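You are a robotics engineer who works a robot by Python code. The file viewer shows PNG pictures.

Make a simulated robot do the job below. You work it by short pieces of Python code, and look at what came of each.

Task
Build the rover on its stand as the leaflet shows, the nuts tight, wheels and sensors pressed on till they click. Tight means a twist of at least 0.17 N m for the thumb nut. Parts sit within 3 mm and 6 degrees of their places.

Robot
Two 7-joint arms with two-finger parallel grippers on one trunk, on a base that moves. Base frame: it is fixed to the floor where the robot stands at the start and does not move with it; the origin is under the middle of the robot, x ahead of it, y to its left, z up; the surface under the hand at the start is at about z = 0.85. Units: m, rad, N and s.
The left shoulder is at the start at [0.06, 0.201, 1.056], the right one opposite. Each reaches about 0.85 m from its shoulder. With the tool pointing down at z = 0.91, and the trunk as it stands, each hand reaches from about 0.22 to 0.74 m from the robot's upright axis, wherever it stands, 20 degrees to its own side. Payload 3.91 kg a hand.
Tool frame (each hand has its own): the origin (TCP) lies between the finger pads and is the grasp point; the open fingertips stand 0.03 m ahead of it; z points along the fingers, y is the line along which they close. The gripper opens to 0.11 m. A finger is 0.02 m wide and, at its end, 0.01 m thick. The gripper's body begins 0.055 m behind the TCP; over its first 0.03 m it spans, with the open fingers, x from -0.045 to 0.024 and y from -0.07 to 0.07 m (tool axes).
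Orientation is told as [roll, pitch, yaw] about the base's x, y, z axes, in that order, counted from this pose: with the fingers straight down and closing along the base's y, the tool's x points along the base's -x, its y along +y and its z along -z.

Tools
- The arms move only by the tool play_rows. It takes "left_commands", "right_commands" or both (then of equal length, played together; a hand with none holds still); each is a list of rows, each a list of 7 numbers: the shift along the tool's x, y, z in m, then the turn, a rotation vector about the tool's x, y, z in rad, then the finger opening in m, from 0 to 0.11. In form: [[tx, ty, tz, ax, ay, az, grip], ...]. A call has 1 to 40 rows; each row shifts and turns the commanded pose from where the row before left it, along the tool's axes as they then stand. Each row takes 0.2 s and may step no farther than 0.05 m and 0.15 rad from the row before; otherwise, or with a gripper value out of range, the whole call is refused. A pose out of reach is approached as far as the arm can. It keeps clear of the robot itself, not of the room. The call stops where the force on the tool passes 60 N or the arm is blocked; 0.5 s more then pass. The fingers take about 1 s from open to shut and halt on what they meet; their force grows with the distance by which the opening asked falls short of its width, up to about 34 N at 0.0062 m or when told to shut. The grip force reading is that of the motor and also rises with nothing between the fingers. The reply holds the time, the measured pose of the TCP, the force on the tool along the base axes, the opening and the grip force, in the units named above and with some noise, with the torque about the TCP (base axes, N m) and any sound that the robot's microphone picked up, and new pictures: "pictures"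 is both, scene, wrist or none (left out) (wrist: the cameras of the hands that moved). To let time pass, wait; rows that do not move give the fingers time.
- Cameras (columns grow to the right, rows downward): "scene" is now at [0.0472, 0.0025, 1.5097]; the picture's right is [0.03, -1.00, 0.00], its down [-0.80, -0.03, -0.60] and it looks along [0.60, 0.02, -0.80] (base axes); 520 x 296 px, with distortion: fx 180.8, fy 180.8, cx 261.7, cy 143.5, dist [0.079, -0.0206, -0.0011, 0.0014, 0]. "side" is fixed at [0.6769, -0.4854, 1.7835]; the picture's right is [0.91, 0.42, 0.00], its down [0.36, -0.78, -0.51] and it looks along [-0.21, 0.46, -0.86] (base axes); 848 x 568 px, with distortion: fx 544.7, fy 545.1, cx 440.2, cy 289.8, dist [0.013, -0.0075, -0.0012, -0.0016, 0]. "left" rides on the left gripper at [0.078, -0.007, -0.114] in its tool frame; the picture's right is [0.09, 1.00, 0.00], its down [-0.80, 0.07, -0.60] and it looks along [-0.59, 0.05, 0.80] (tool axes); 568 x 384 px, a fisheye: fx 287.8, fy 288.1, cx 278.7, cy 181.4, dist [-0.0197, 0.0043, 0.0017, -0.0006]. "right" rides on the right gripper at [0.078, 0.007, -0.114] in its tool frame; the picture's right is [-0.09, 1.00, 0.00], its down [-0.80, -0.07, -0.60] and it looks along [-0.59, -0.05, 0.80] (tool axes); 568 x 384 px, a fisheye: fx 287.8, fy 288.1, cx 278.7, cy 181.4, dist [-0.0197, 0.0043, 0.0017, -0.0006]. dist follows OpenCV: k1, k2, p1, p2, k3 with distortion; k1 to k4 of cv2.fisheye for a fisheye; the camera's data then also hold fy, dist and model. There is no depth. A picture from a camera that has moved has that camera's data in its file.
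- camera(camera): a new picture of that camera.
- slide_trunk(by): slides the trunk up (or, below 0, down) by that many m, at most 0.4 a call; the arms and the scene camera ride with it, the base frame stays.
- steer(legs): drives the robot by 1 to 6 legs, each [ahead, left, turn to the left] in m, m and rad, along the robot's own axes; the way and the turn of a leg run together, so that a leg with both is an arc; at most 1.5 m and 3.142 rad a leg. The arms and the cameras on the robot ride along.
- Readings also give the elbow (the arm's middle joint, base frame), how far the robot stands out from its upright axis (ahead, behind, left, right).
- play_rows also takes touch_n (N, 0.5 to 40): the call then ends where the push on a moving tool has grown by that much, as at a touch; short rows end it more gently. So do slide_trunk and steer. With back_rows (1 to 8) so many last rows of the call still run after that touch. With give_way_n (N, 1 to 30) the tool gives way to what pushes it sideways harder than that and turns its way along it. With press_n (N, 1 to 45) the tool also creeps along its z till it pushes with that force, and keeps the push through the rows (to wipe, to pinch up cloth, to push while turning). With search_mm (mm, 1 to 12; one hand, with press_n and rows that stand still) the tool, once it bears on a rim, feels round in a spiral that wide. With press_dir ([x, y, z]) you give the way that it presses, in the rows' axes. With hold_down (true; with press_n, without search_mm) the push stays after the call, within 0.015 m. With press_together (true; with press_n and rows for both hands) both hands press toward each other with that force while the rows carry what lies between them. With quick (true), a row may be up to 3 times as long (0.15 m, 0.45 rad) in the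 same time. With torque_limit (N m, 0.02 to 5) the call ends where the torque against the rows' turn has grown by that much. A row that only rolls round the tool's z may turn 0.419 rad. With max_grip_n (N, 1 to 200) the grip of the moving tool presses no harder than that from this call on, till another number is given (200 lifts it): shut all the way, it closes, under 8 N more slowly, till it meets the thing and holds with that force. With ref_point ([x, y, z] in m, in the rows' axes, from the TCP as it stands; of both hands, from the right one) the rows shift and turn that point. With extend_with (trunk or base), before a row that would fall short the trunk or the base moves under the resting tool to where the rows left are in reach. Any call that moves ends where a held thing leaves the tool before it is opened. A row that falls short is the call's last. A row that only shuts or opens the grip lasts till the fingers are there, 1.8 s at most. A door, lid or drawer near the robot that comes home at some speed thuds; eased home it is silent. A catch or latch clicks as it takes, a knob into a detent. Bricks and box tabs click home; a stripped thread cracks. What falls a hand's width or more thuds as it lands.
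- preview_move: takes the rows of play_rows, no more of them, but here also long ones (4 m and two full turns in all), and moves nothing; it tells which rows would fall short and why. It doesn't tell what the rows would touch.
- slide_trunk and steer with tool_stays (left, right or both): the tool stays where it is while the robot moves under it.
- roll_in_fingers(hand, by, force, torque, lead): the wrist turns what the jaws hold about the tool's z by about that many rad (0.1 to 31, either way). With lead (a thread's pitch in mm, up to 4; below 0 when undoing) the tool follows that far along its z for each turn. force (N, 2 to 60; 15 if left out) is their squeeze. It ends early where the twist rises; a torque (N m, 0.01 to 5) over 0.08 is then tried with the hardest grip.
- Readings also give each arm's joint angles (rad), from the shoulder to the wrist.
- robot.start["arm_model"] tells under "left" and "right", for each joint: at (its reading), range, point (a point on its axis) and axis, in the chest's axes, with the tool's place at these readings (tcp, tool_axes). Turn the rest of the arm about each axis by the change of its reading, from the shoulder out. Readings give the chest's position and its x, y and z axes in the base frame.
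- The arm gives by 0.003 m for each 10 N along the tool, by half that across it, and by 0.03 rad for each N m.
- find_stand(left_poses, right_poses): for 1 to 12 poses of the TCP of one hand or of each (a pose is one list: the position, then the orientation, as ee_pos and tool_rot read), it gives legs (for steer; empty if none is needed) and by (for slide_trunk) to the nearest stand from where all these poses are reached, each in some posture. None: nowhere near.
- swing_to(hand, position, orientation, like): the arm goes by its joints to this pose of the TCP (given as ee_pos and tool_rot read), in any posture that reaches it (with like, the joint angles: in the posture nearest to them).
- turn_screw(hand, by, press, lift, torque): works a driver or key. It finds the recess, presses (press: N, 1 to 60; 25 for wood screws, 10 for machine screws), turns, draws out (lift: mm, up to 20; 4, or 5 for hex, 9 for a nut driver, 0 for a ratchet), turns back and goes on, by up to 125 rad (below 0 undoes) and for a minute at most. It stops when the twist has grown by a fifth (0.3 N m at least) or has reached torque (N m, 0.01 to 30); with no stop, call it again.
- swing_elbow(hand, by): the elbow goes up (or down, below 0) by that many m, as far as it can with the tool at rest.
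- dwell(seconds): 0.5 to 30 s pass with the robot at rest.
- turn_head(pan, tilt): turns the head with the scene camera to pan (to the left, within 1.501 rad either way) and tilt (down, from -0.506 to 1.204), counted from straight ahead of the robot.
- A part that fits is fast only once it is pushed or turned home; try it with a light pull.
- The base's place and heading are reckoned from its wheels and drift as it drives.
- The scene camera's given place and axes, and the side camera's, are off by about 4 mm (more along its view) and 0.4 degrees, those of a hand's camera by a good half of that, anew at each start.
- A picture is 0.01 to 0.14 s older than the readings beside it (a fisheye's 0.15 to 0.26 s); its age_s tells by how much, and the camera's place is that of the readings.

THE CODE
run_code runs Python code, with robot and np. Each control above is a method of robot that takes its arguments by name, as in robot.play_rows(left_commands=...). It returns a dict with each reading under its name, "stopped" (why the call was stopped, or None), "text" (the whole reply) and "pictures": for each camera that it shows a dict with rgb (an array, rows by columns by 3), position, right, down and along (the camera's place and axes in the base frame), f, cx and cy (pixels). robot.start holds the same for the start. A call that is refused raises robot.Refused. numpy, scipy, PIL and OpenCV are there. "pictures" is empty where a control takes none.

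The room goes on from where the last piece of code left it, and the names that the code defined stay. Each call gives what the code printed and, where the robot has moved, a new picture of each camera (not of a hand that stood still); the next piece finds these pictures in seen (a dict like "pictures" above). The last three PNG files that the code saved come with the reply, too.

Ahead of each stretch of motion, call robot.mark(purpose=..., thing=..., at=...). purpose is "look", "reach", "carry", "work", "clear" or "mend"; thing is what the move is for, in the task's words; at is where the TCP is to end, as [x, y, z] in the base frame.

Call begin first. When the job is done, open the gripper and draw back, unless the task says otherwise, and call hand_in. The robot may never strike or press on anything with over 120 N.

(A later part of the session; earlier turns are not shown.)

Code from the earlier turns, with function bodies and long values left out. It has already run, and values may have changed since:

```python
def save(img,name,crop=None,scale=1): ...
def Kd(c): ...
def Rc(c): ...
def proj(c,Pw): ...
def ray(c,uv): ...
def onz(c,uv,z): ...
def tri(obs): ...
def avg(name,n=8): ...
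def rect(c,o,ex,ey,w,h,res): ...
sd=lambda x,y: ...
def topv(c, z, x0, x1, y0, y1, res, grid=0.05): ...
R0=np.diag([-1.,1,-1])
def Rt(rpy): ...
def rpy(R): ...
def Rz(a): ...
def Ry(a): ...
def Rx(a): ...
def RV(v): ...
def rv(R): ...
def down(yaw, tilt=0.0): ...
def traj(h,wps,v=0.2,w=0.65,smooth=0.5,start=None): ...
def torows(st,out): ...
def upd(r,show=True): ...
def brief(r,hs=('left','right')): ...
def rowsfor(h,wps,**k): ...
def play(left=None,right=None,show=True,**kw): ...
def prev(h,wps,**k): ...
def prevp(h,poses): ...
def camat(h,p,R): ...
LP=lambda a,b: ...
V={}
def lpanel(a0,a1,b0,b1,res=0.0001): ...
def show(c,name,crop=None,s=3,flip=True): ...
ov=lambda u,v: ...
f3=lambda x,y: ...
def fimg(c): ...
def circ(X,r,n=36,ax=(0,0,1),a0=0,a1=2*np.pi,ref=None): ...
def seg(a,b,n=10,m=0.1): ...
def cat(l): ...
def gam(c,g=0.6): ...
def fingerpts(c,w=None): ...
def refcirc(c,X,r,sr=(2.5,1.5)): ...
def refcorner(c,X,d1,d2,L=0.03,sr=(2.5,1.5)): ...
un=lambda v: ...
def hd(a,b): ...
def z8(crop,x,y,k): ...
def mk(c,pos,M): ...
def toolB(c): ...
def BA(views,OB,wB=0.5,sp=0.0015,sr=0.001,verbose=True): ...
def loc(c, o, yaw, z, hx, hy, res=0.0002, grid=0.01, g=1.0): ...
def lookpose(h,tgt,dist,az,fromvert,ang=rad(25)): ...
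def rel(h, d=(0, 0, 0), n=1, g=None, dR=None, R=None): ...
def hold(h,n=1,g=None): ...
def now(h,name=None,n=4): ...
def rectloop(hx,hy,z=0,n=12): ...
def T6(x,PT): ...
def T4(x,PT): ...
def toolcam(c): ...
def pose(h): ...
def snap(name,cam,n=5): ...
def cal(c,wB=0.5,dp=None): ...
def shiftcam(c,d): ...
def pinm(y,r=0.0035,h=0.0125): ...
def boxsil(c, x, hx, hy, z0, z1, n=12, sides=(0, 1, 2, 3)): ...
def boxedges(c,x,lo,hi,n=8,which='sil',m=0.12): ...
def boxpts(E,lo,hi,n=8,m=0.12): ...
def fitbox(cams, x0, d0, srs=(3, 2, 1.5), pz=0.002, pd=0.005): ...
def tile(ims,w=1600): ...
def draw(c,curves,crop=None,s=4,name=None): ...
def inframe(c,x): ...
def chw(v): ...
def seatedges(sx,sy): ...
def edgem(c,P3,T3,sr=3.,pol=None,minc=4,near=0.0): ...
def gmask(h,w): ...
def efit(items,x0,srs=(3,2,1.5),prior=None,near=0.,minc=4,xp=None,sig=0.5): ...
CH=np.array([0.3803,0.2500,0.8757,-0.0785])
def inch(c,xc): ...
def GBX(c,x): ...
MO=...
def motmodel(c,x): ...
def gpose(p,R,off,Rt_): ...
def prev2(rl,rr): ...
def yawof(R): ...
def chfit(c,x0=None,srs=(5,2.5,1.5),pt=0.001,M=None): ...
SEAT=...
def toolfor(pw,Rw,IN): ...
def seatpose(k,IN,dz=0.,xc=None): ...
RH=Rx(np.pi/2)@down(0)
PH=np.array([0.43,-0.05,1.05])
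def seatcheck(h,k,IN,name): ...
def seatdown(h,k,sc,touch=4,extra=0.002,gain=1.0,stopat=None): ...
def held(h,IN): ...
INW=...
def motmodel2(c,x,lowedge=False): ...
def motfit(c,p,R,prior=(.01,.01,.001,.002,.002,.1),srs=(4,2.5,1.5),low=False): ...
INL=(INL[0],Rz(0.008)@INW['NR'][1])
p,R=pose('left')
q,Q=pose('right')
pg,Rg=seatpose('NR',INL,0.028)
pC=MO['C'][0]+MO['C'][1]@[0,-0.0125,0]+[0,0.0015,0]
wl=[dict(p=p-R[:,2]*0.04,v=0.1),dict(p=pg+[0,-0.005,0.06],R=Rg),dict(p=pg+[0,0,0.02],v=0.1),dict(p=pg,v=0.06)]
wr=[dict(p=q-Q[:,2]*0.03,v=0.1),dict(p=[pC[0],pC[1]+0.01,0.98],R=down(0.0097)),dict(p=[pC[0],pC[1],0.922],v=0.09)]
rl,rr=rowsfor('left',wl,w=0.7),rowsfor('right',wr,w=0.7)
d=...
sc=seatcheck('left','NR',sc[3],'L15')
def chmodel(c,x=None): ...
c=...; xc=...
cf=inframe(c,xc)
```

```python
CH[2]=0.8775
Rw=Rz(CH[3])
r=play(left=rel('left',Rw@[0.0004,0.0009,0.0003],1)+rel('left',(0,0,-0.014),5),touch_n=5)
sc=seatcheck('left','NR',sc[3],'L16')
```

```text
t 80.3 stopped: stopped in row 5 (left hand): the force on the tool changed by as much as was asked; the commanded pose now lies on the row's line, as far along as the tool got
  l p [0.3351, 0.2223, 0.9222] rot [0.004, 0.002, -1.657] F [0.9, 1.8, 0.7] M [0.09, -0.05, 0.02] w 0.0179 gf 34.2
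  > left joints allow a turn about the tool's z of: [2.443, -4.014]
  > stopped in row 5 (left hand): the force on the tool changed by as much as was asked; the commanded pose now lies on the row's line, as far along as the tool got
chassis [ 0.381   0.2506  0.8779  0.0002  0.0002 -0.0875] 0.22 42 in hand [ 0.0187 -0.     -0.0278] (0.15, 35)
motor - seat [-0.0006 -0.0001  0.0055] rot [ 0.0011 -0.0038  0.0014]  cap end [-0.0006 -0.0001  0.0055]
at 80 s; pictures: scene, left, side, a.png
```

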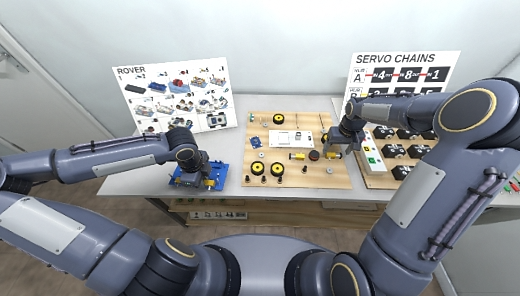

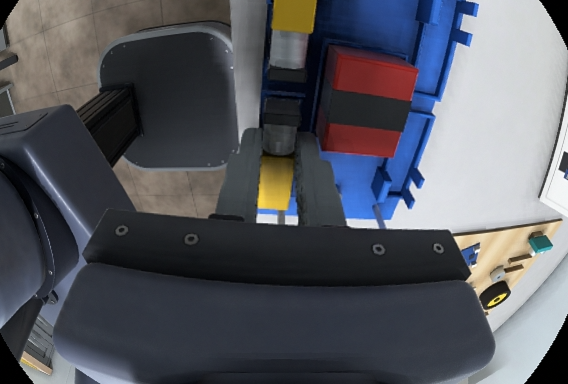

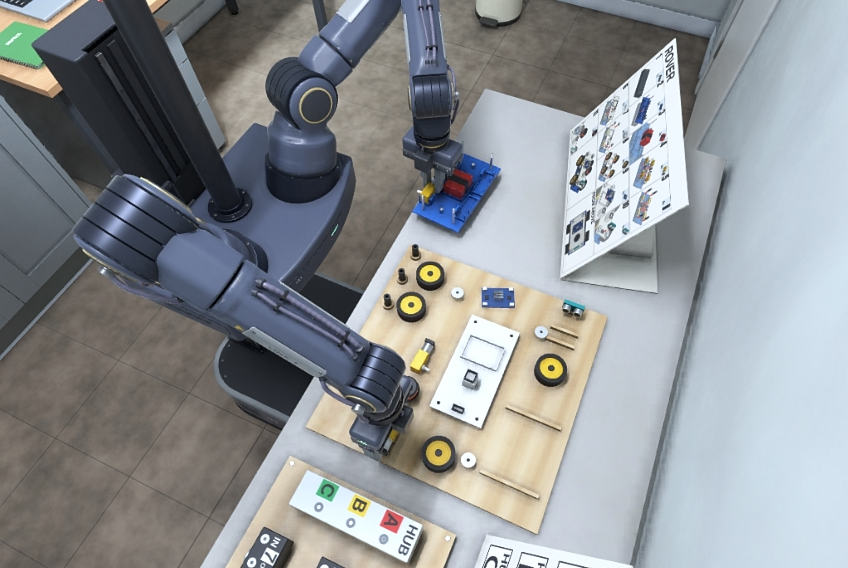

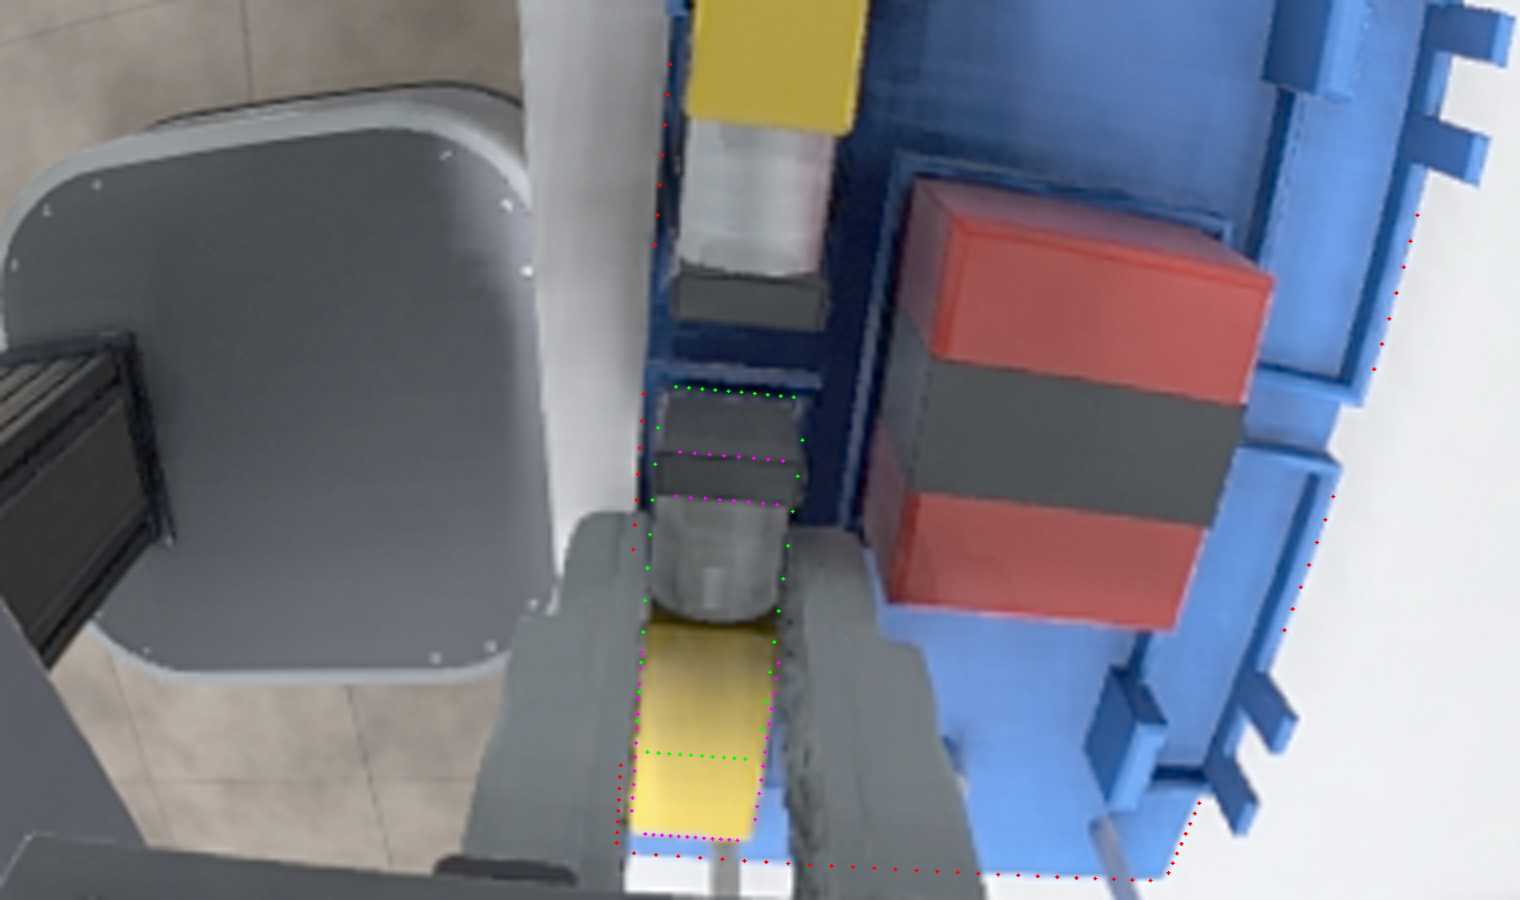

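```python
r=play(left=rel('left',Rw@[0.0005,0.0011,0.0003],1)+rel('left',(0,0,-0.008),4),touch_n=5)
sc=seatcheck('left','NR',sc[3],'L17')
```

```text
t 82.0 stopped: stopped in row 5 (left hand): the force on the tool changed by as much as was asked; the commanded pose now lies on the row's line, as far along as the tool got
  l p [0.3352, 0.2221, 0.9189] rot [0.004, -0.002, -1.657] F [0.9, 0.5, 0.2] M [-0.02, 0.02, -0.01] w 0.0179 gf 34.4
  > left joints allow a turn about the tool's z of: [2.443, -4.014]
  > stopped in row 5 (left hand): the force on the tool changed by as much as was asked; the commanded pose now lies on the row's line, as far along as the tool got
chassis [ 0.3801  0.25    0.8789  0.0001 -0.     -0.0904] 0.22 28 in hand [ 0.0187 -0.     -0.0279] (0.14, 34)
motor - seat [0.0005 0.0011 0.0006] rot [-0.0016 -0.004   0.0038]  cap end [0.0004 0.0011 0.0005]
at 82 s; pictures: scene, left, side, a.png
```

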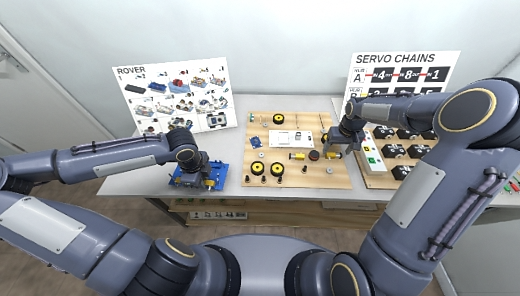

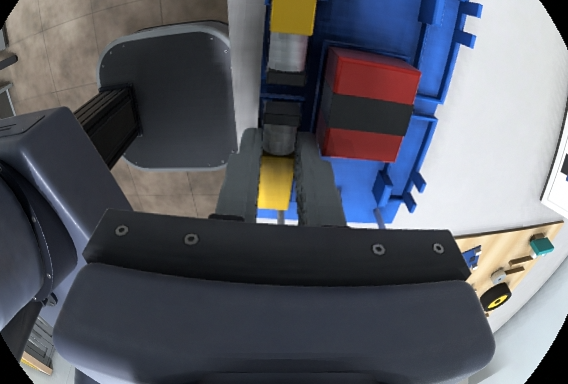

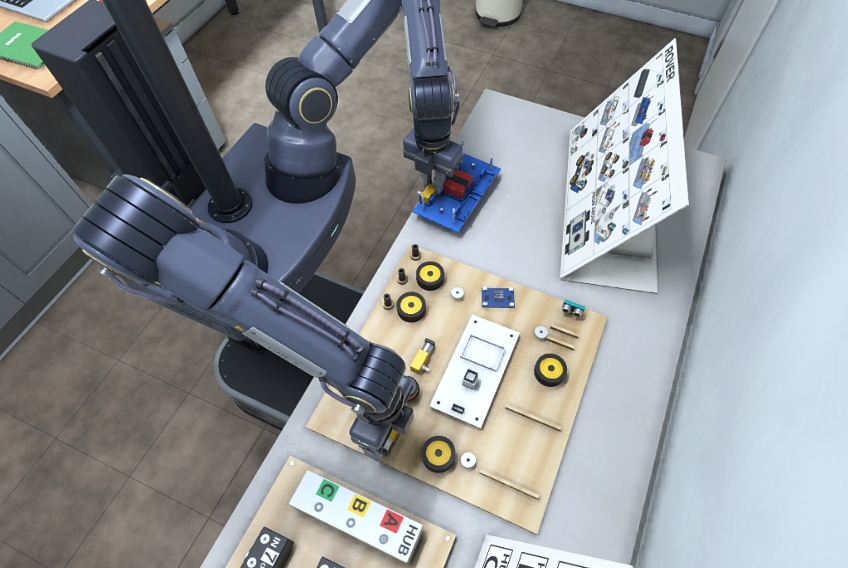

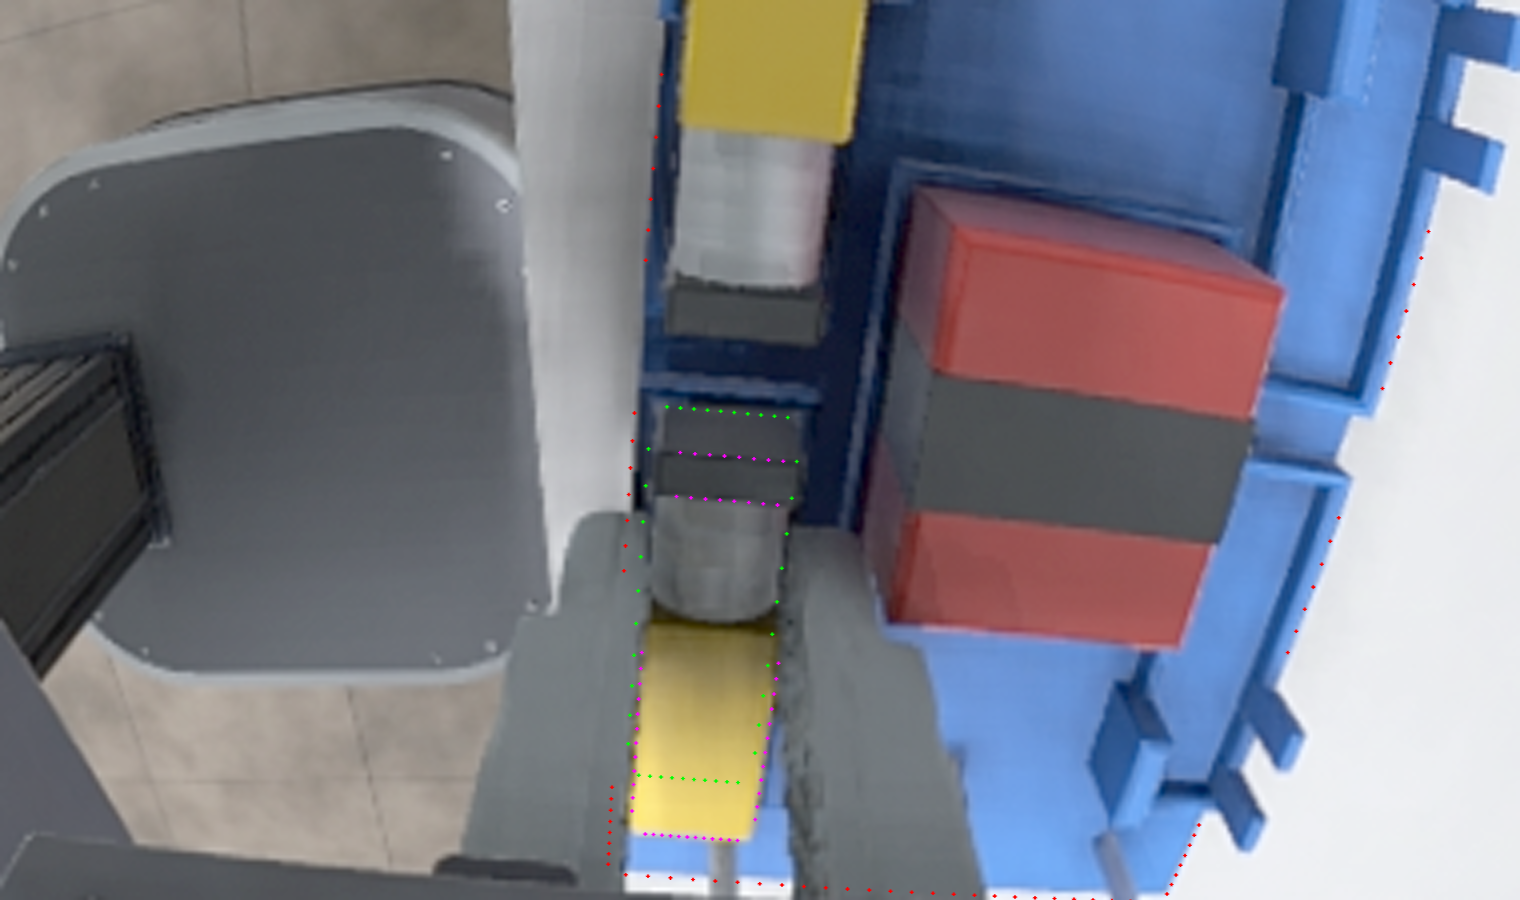

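```python
pr=d[0]+d[1]@[0,-0.0125,0.0275]
rr=rowsfor('right',[dict(p=pr+[0,0,0.015],R=down(0.025),v=0.06),dict(p=pr,v=0.05)],smooth=0.3)+hold('right',1,0.)
robot.mark(purpose='reach',thing='motor',at=pr.tolist())
r=play(left=rel('left',Rw@[-0.0005,0,0],1)+hold('left',1,0.0213),right=rr)
tr=toolcam(snap('R16','right')); INR=motfit(tr,np.array([0,0.0125,-0.0275]),np.eye(3),prior=(.005,.001,.002,.005,.01,.01),low=True); print(INR[0],rv(INR[1]),INR[2:4])
save(draw(gam(tr),INR[4],(170,60,390,220),4),'c.png')
pg,Rg=toolfor(PH+RH@R0@INR[0],RH@R0@INR[1],INW['FL']); print(pg,Rg.round(2))
p,R=pose('left'); q,Q=pose('right'); out=Rw@[-0.0004,0,0]; pre=pg-Rg[:,2]*0.035
wl=[dict(p=p+out+[0,0,0.003],v=0.02),dict(p=p+out+[0,0,0.035],v=0.07),dict(p=p+[0.01,-0.005,0.07],g=0.04),dict(p=pre+[0,0.04,0],R=Rg),dict(p=pre,v=0.08)]
wr=[dict(p=q+[0,0,0.05],v=0.1),dict(p=[0.47,-0.25,1.0],R=Rx(0.15)@down(0)),dict(p=PH,R=RH)]
rl,rr=rowsfor('left',wl,w=0.7),rowsfor('right',wr,w=0.7)
if abs(r['right_width']-0.061)<0.003 and prev2(rl,rr):
    robot.mark(purpose='carry',thing='motor',at=PH.tolist())
    r=play(left=rl,right=rr)
    cl=cal(snap('L18','left'))
    pm,Rm=held('right',INR); a=motfit(cl,pm,Rm,prior=(.003,.0015,.003,.005,.005,.005),srs=(6,3)); print(pm,a[0],rv(a[1]@Rm.T),a[2:4])
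    save(draw(gam(cl),a[4],(210,30,350,200),6),'a.png')
    pg,Rg=toolfor(a[0],a[1],INW['FL']); print(pg,cl['P'],rv(Rg@cl['R'].T))
```

```text
t 84.4 stopped: None
  l p [0.3351, 0.2225, 0.9186] rot [0.002, -0.002, -1.657] F [0.4, 0.2, 0.2] M [-0.01, 0.01, 0.0] w 0.022 gf 0.1
  r p [0.4914, -0.2845, 0.8932] rot [-0.003, -0.003, 0.027] F [0.4, -0.7, 2.2] M [0.02, -0.01, -0.04] w 0.0606 gf 34.2
  > left joints allow a turn about the tool's z of: [2.443, -4.014]
  > right joints allow a turn about the tool's z of: [4.014, -3.491]
[ 0.001   0.0124 -0.0298] [-0.0003 -0.0056  0.0007] (0.17, 33)
[0.4312 0.0081 1.0436] [[-0.   -1.   -0.01]
 [ 0.    0.01 -1.  ]
 [ 1.   -0.    0.  ]]
31 every row is in reach
t 91.3 stopped: None
  l p [0.4306, 0.0436, 1.044] rot [-1.06, 1.567, 0.512] F [-0.3, 0.6, -0.5] M [-0.01, 0.0, -0.04] w 0.04 gf 0.1
  r p [0.4299, -0.0514, 1.0517] rot [1.576, 0.006, -0.003] F [-0.1, -0.1, -0.3] M [0.0, 0.0, 0.0] w 0.0606 gf 34.1
  > left joints allow a turn about the tool's z of: [1.047, -5.585]
  > right joints allow a turn about the tool's z of: [4.014, -3.84]
[ 0.4315 -0.021   1.0641] [ 0.4306 -0.0218  1.0654] [-0.0012  0.0034  0.0012] (0.28, 62)
[0.4306 0.0066 1.0466] [0.4306 0.0432 1.0434] [ 0.0014  0.0093 -0.0053]
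at 91 s; pictures: scene, right, left, side, c.png, a.png
```

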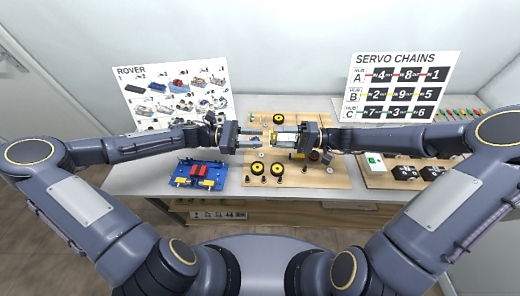

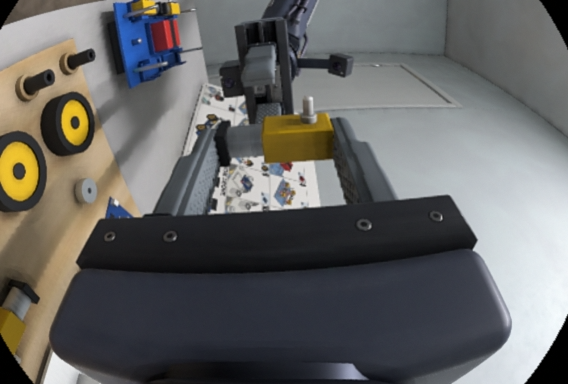

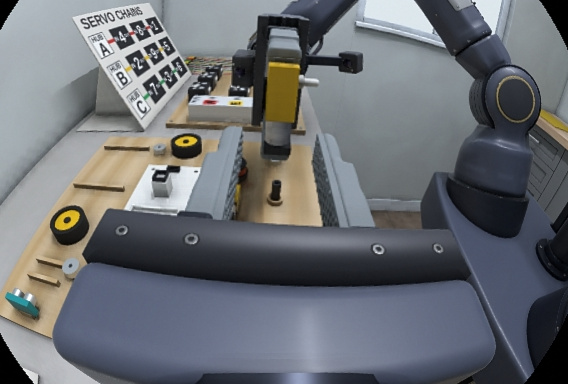

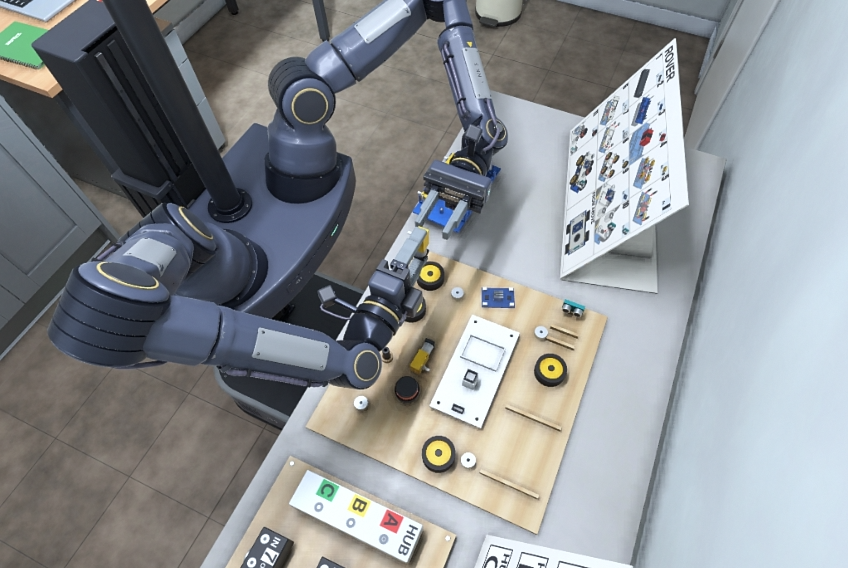

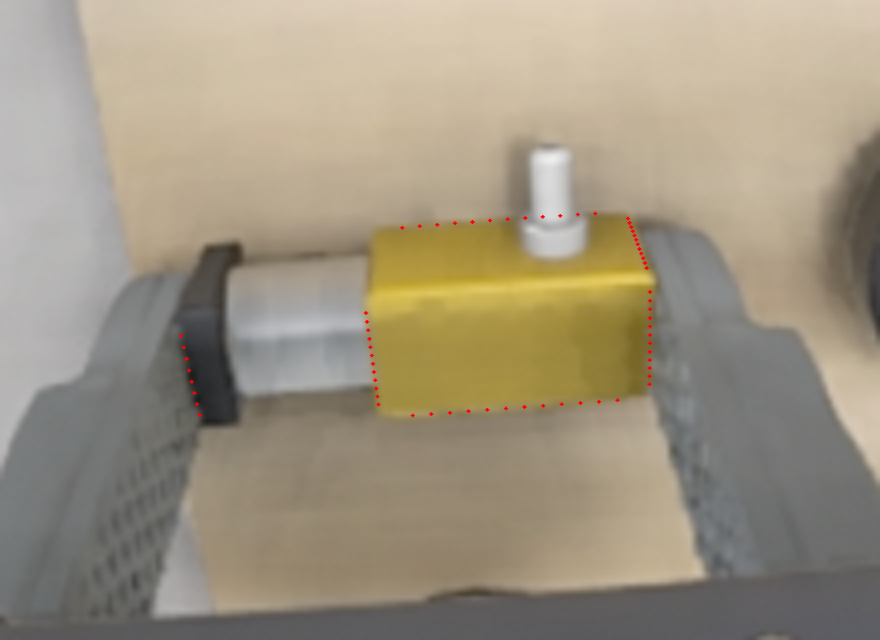

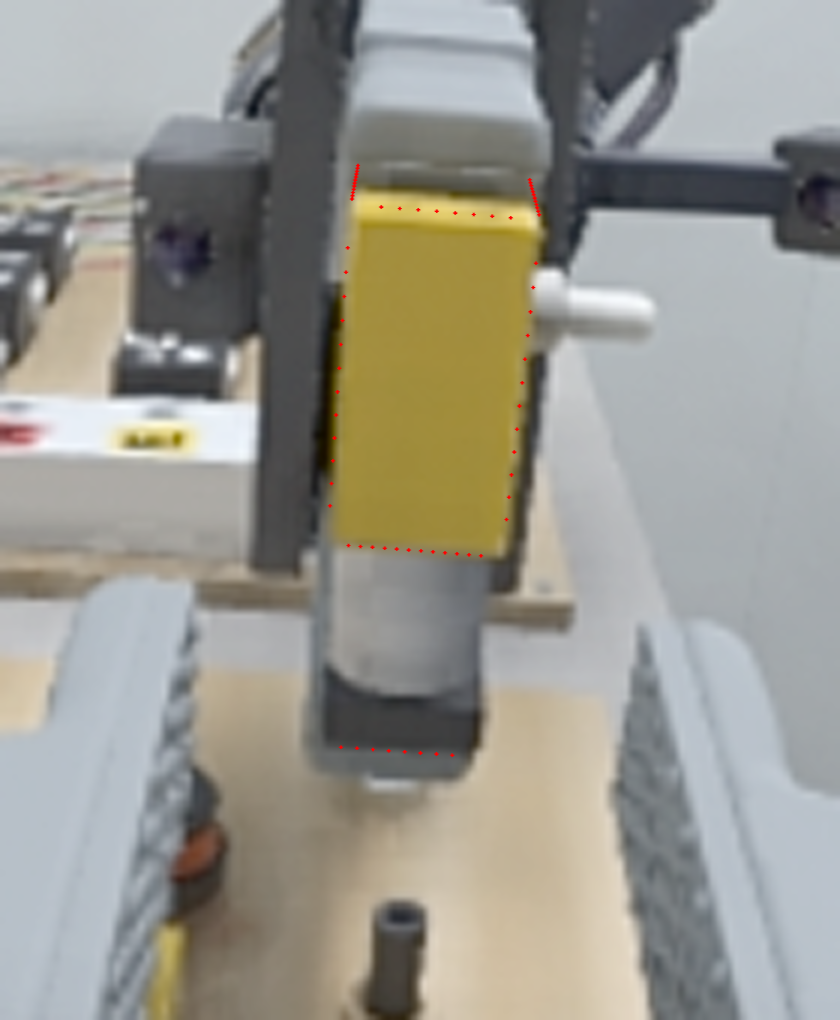

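```python
def motfit2(c,p,R,prior,srs=(2.5,1.5,1.2)):
    cl_=R.T@(c['position']-p); zt=0.011*np.sign(cl_[2])
    Y=cat([seg([s*0.00925,-0.0185,zt],[s*0.00925,0.0185,zt],12) for s in(-1,1)])
    O=cat([seg([-0.009,y,zt],[0.009,y,zt],8,.15) for y in(-0.0435,-0.0185,0.0185)])
    Y=(Y[0]@R.T,Y[1]@R.T); O=(O[0]@R.T,O[1]@R.T)
    x,e,n=efit([(c,lambda x:T6(x,Y),'yellow'),(c,lambda x:T6(x,O),'lum')],np.r_[p,0,0,0],srs=srs,prior=prior)
    return x[:3],RV(x[3:])@R,e,n,[cat([T6(x,Y),T6(x,O)])]
a=motfit2(cl,np.array([0.4306,-0.025,1.063]),Rm,(.003,.0015,.003,.003,.005,.005),srs=(1.5,1.2)); print(a[0],rv(a[1]@Rm.T),a[2:4])
save(draw(gam(cl),a[4],(210,30,350,200),5),'b.png')
pg,Rg=toolfor(a[0],a[1],INW['FL']); print(pg,cl['P'])
if a[2]<0.25 and abs(a[0][1]+0.025)<0.002:
    wl=[dict(p=pg-Rg[:,2]*0.02,R=Rg,v=0.06),dict(p=pg-Rg[:,2]*0.0003,v=0.05)]
    robot.mark(purpose='reach',thing='motor',at=pg.tolist())
    r=play(left=rowsfor('left',wl,smooth=0.3)+hold('left',1,0.))
    tl=toolcam(snap('L19','left')); INL=motfit2(tl,*INW['FL'],(.003,.001,.002,.005,.005,.02)); print(INL[0],rv(INL[1]@INW['FL'][1].T),INL[2:4])
    save(draw(gam(tl),INL[4],(210,50,350,210),6),'a.png')
```

```text
[ 0.4303 -0.0249  1.0634] [-0.0007  0.0022  0.0003] (0.34, 47)
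[0.4304 0.0034 1.0447] [0.4306 0.0432 1.0434]
at 91 s; pictures: b.png
```

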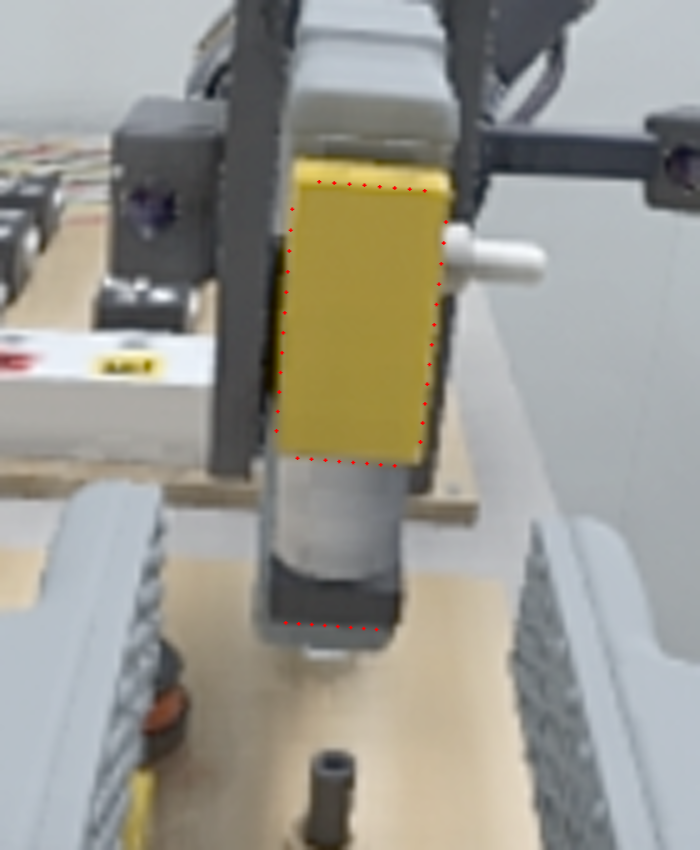

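```python
wl=[dict(p=pg-Rg[:,2]*0.02,R=Rg,v=0.06),dict(p=pg-Rg[:,2]*0.0003,v=0.05)]
robot.mark(purpose='reach',thing='motor',at=pg.tolist())
r=play(left=rowsfor('left',wl,smooth=0.3)+hold('left',1,0.))
tl=toolcam(snap('L19','left')); INL=motfit2(tl,*INW['FL'],(.003,.001,.002,.005,.005,.02)); print(INL[0],rv(INL[1]@INW['FL'][1].T),INL[2:4])
save(draw(gam(tl),INL[4],(210,50,350,210),6),'a.png')
```

```text
t 93.5 stopped: None
  l p [0.4304, 0.0034, 1.0453] rot [1.552, 1.561, 3.11] F [-0.4, 0.7, 0.2] M [0.02, 0.02, 0.01] w 0.0178 gf 33.9
  > left joints allow a turn about the tool's z of: [1.047, -5.585]
[-0.0186  0.0001 -0.0267] [-0.0001  0.0003  0.0086] (0.14, 34)
at 94 s; pictures: scene, left, side, a.png
```

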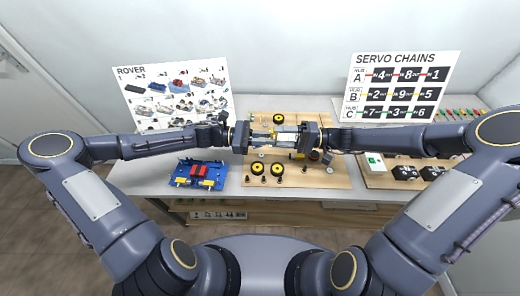

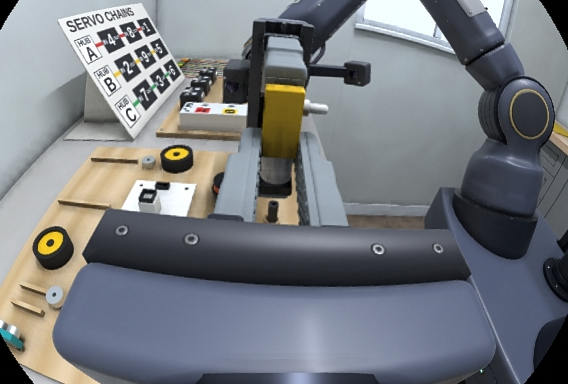

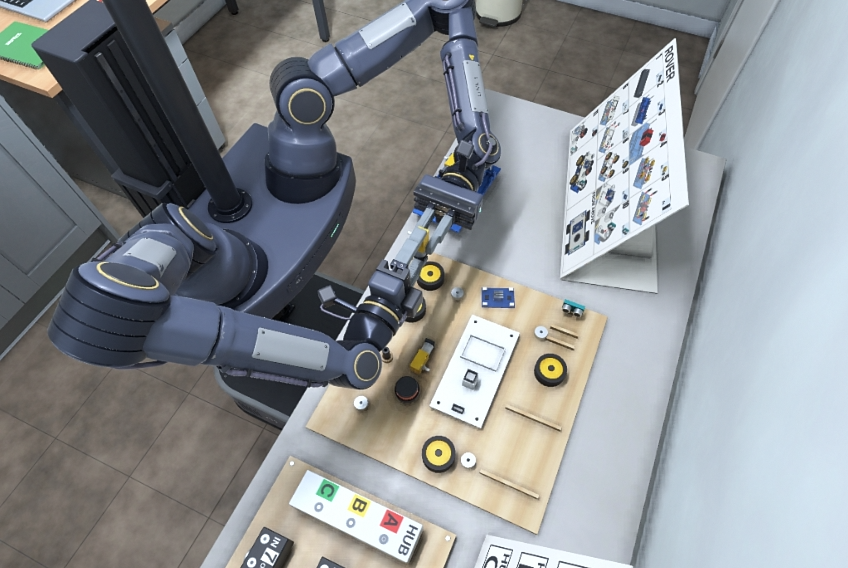

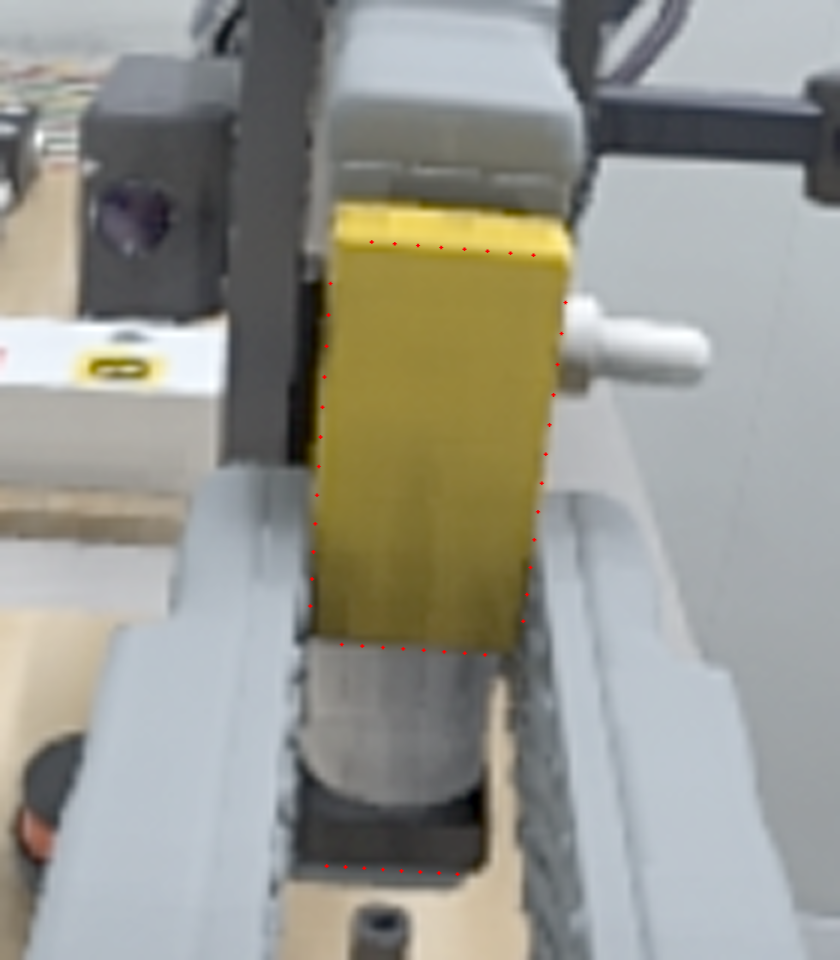

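```python
r=play(right=hold('right',1,0.08),show=False)
INL=(INL[0],Rz(0.009)@INW['FL'][1])
p,R=pose('left'); q,Q=pose('right'); pg,Rg=seatpose('FL',INL,0.026)
wl=[dict(p=p-R[:,2]*0.04,v=0.1),dict(p=pg+[0,-0.01,0.06],R=Rg),dict(p=pg+[0,0,0.02],v=0.1),dict(p=pg,v=0.06)]
wr=[dict(p=q-Q[:,2]*0.03,v=0.1),dict(p=[0.55,-0.41,1.04],R=down(0))]
rl,rr=rowsfor('left',wl,w=0.7),rowsfor('right',wr,w=0.7)
def seatcheck(h,k,IN,name):
    c0=snap(name,h); c=cal(c0); xc,e,n,M=chfit(c); t=toolcam(c0)
    I2=motfit2(t,IN[0],IN[1],(.002,.001,.001,.003,.003,.005))
    Pu,Ru=inch(c,xc); pm=Pu+Ru@I2[0]; Rm=Ru@I2[1]
    err=pm-SEAT[k][0]; er=rv(Rm@SEAT[k][1].T)
    print('chassis',xc,e,n,'in hand',I2[0],I2[2:4]); print('motor - seat',err,'rot',er)
    sx,sy=np.sign(SEAT[k][0][:2])
    rim=cat([seg([sx*a_,sy*b_,0.005],[sx*c_,sy*d_,0.005],10) for a_,b_,c_,d_ in((.0322,.0073,.0322,.0707),(.0525,.0073,.0525,.0707),(.0322,.0073,.0525,.0073),(.0322,.0707,.0525,.0707))])
    mm=I2[4][0]; mw=(c['P']+mm[0]@(c['R']@R0).T,mm[1])
    draw(gam(c),[M,T6(xc,rim),mw],(90,0,470,225),4,'a.png')
    return err,er,xc,I2,c
if prev2(rl,rr):
    robot.mark(purpose='carry',thing='motor',at=(pg-[0,0,0.026]).tolist())
    r=play(left=rl,right=rr)
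    sc=seatcheck('left','FL',INL,'L20')
```

```text
31 every row is in reach
t 101.1 stopped: None
  l p [0.4255, 0.281, 0.9429] rot [-0.003, 0.0, -1.661] F [-0.2, 0.2, 0.3] M [0.01, 0.02, 0.01] w 0.0177 gf 33.6
  r p [0.5503, -0.4109, 1.041] rot [0.001, -0.002, -0.001] F [0.0, 0.0, -0.4] M [0.02, 0.01, 0.03] w 0.0799 gf 0.2
  > left joints allow a turn about the tool's z of: [2.094, -4.363]
  > right joints allow a turn about the tool's z of: [3.665, -2.967]
chassis [ 0.3803  0.2502  0.8772 -0.     -0.     -0.0787] 0.1 44 in hand [-0.019   0.0001 -0.0261] (0.2, 35)
motor - seat [0.0002 0.0014 0.0281] rot [ 0.0011  0.0019 -0.0031]
at 101 s; pictures: scene, right, left, side, a.png
```

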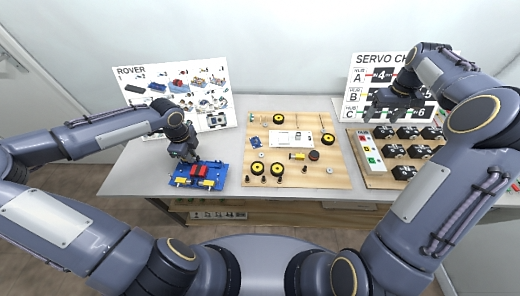

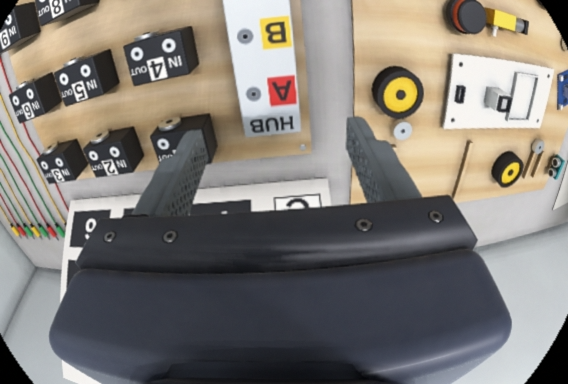

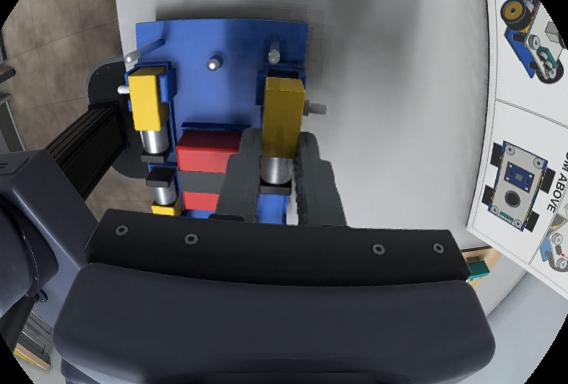

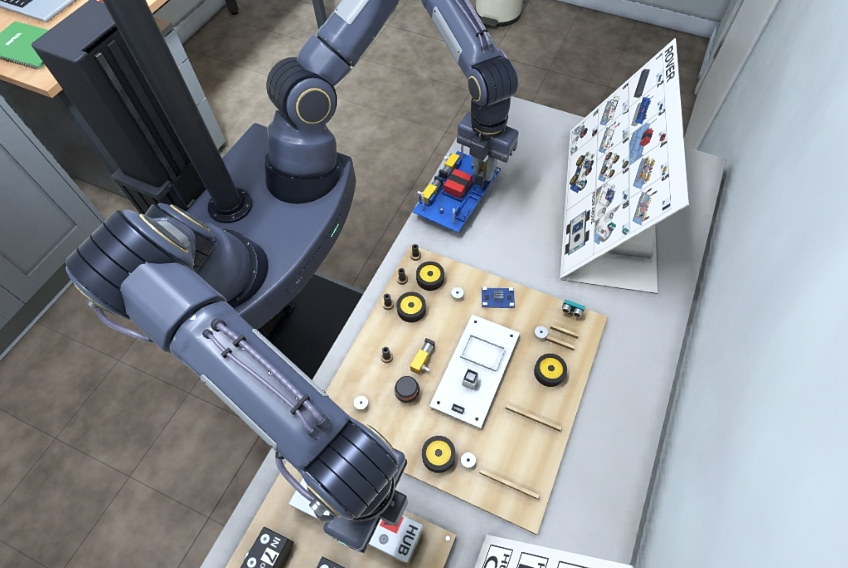

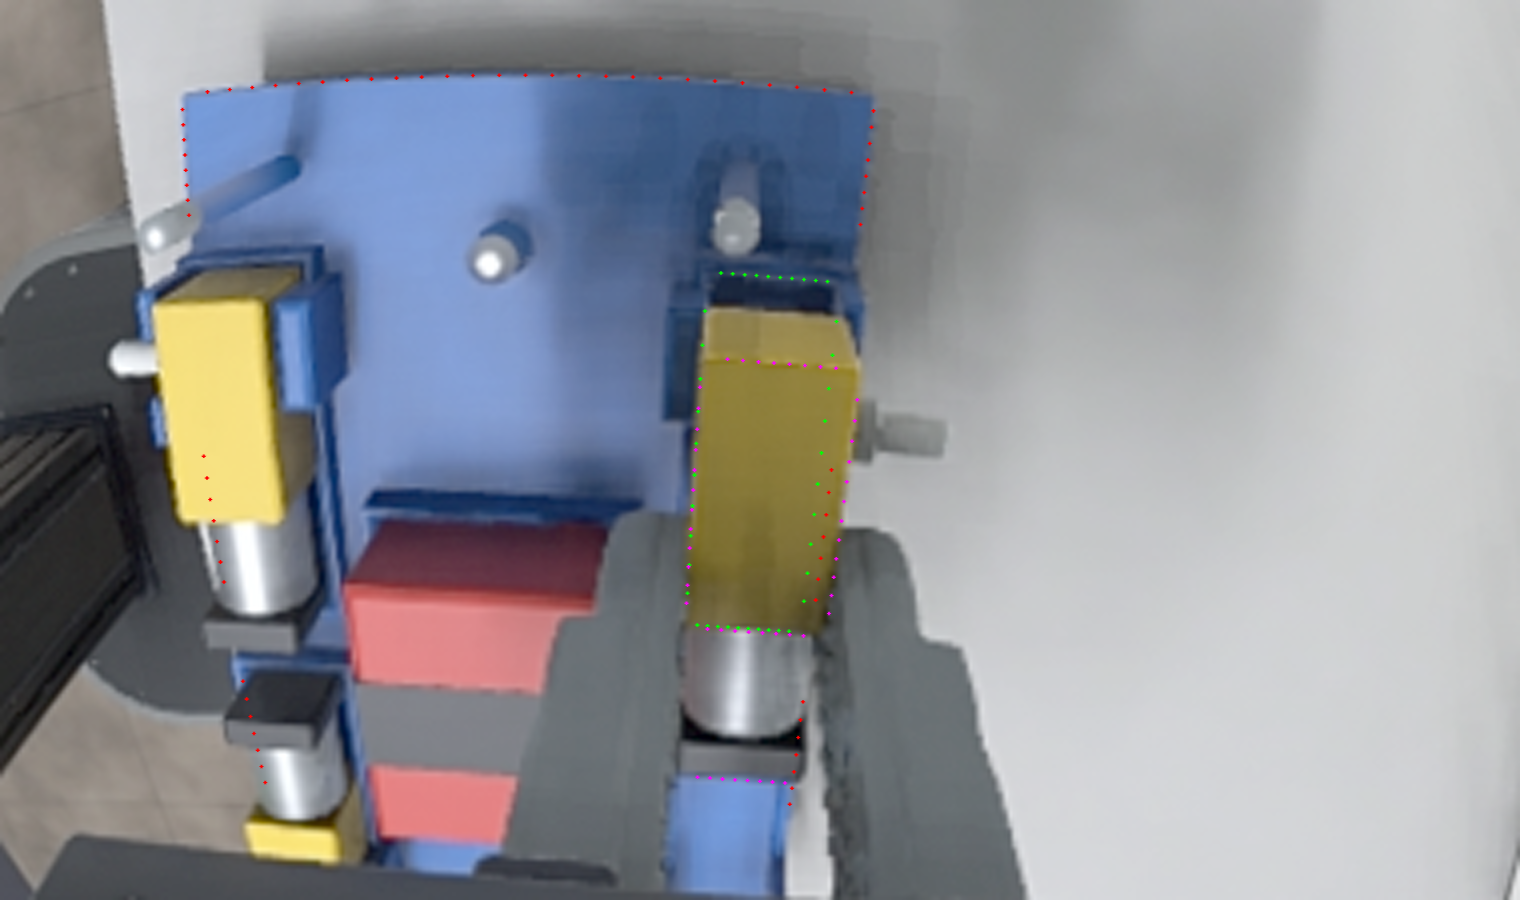

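```python
sc=(sc[0]-np.array([0,0.0004,0]),)+sc[1:]
r=seatdown('left','FL',sc,touch=5)
sc=seatcheck('left','FL',sc[3],'L21')
```

```text
t 103.8 stopped: stopped in row 10 (left hand): the force on the tool changed by as much as was asked; the commanded pose now lies on the row's line, as far along as the tool got
  l p [0.4259, 0.2795, 0.9164] rot [-0.001, 0.0, -1.661] F [0.9, -0.8, -0.2] M [-0.01, -0.02, 0.0] w 0.0177 gf 33.8
  > left joints allow a turn about the tool's z of: [2.094, -4.363]
  > stopped in row 10 (left hand): the force on the tool changed by as much as was asked; the commanded pose now lies on the row's line, as far along as the tool got
chassis [ 0.3809  0.25    0.8778 -0.0001 -0.     -0.0772] 0.12 46 in hand [-0.019   0.0001 -0.0259] (0.27, 35)
motor - seat [0.0001 0.0004 0.0014] rot [ 0.0016  0.002  -0.0042]
at 104 s; pictures: scene, left, side, a.png
```

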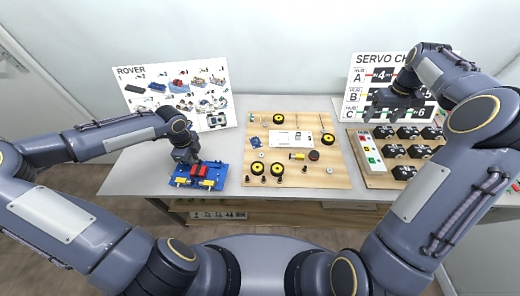

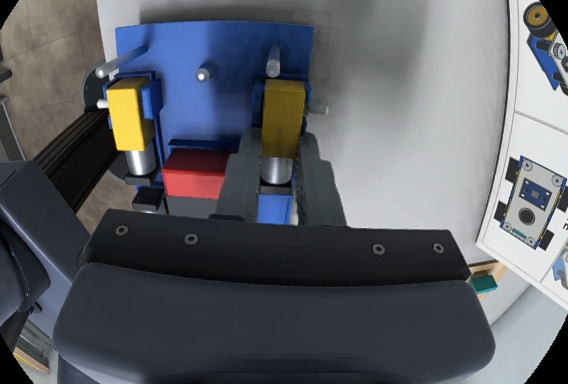

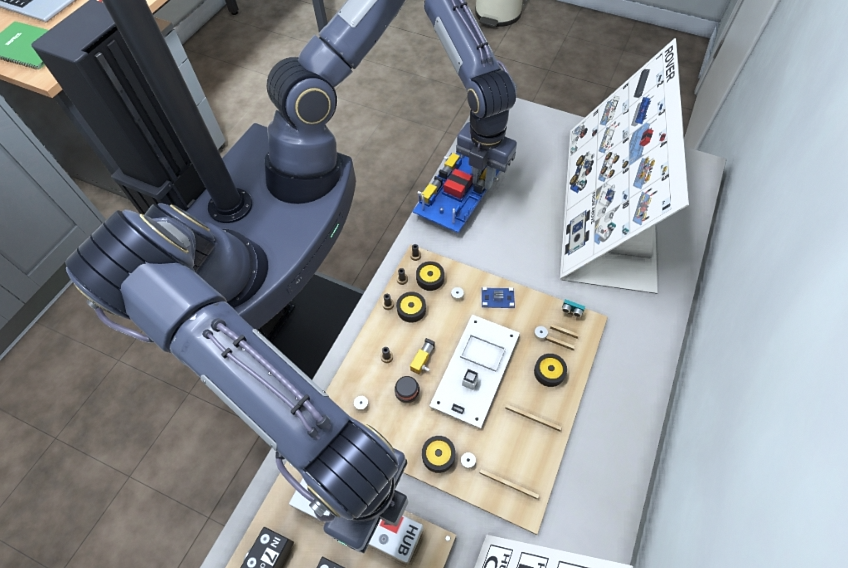

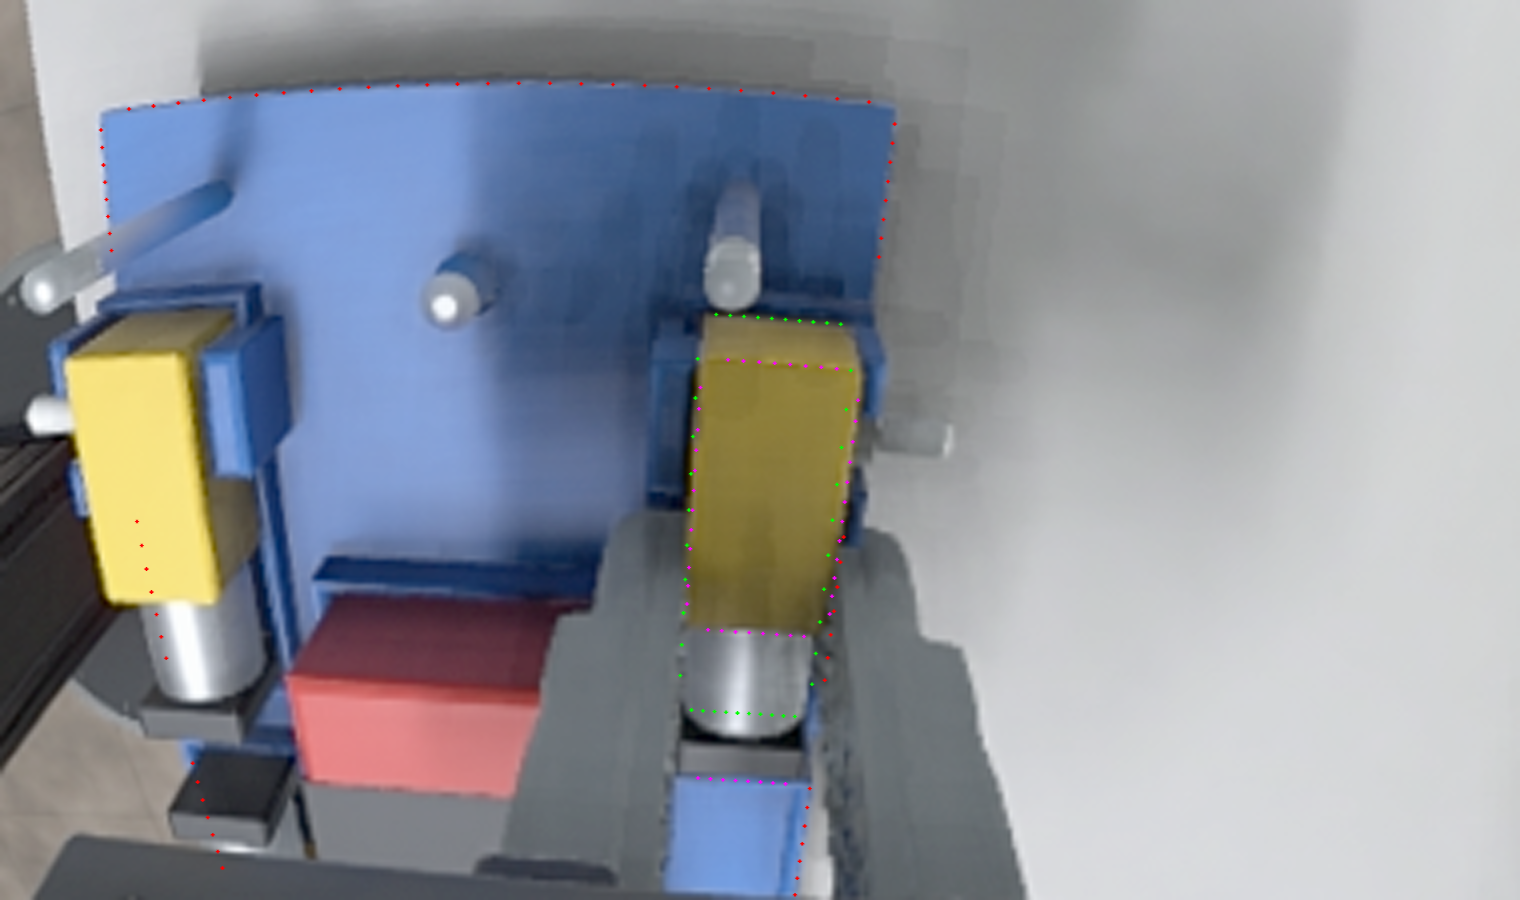

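```python
def release_motor(sx):
    Rw=Rz(CH[3]); p,R=pose('left')
    robot.mark(purpose='clear',thing='motor',at=(p+[0,0,0.05]).tolist())
    play(left=rel('left',Rw@[sx*0.0004,0,0],1)+hold('left',1,0.0213),show=False)
    p,R=pose('left'); out=Rw@[sx*0.0004,0,0]
    return p,[dict(p=p+out+[0,0,0.003],v=0.02),dict(p=p+out+[0,0,0.035],v=0.07)]
p,w0=release_motor(1)
pB=MO['B'][0]+[0,0.002,0]+MO['B'][1]@[0,-0.0188,0]
wl=w0+[dict(p=p+[0.005,-0.03,0.07],g=0.036),dict(p=[pB[0],pB[1]+0.03,0.975],R=down(-0.03-np.pi/2)),dict(p=[pB[0],pB[1],0.922],v=0.1)]
if 'short' not in prev('left',wl)['text']:
    robot.mark(purpose='reach',thing='motor',at=[pB[0],pB[1],0.895])
    r=play(left=rowsfor('left',wl,v=0.22))
    cl=cal(snap('L22','left')); a=motfit(cl,MO['B'][0]+[0,0.002,0],MO['B'][1]); print(a[0],yawof(a[1]),a[2:4],cl['P'])
    save(draw(gam(cl),a[4],(100,0,460,220),4),'a.png')
```

```text
left 19 every row is in reach
t 109.2 stopped: None
  l p [0.4813, -0.1224, 0.9197] rot [0.003, 0.008, -1.602] F [-0.1, -0.7, 0.2] M [0.0, -0.02, -0.02] w 0.0356 gf 0.1
  > left joints allow a turn about the tool's z of: [2.618, -4.363]
[ 0.4788 -0.1415  0.8665] 3.1028684376827274 (0.19, 52) [ 0.4813 -0.1222  0.9201]
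at 109 s; pictures: scene, left, side, a.png
```

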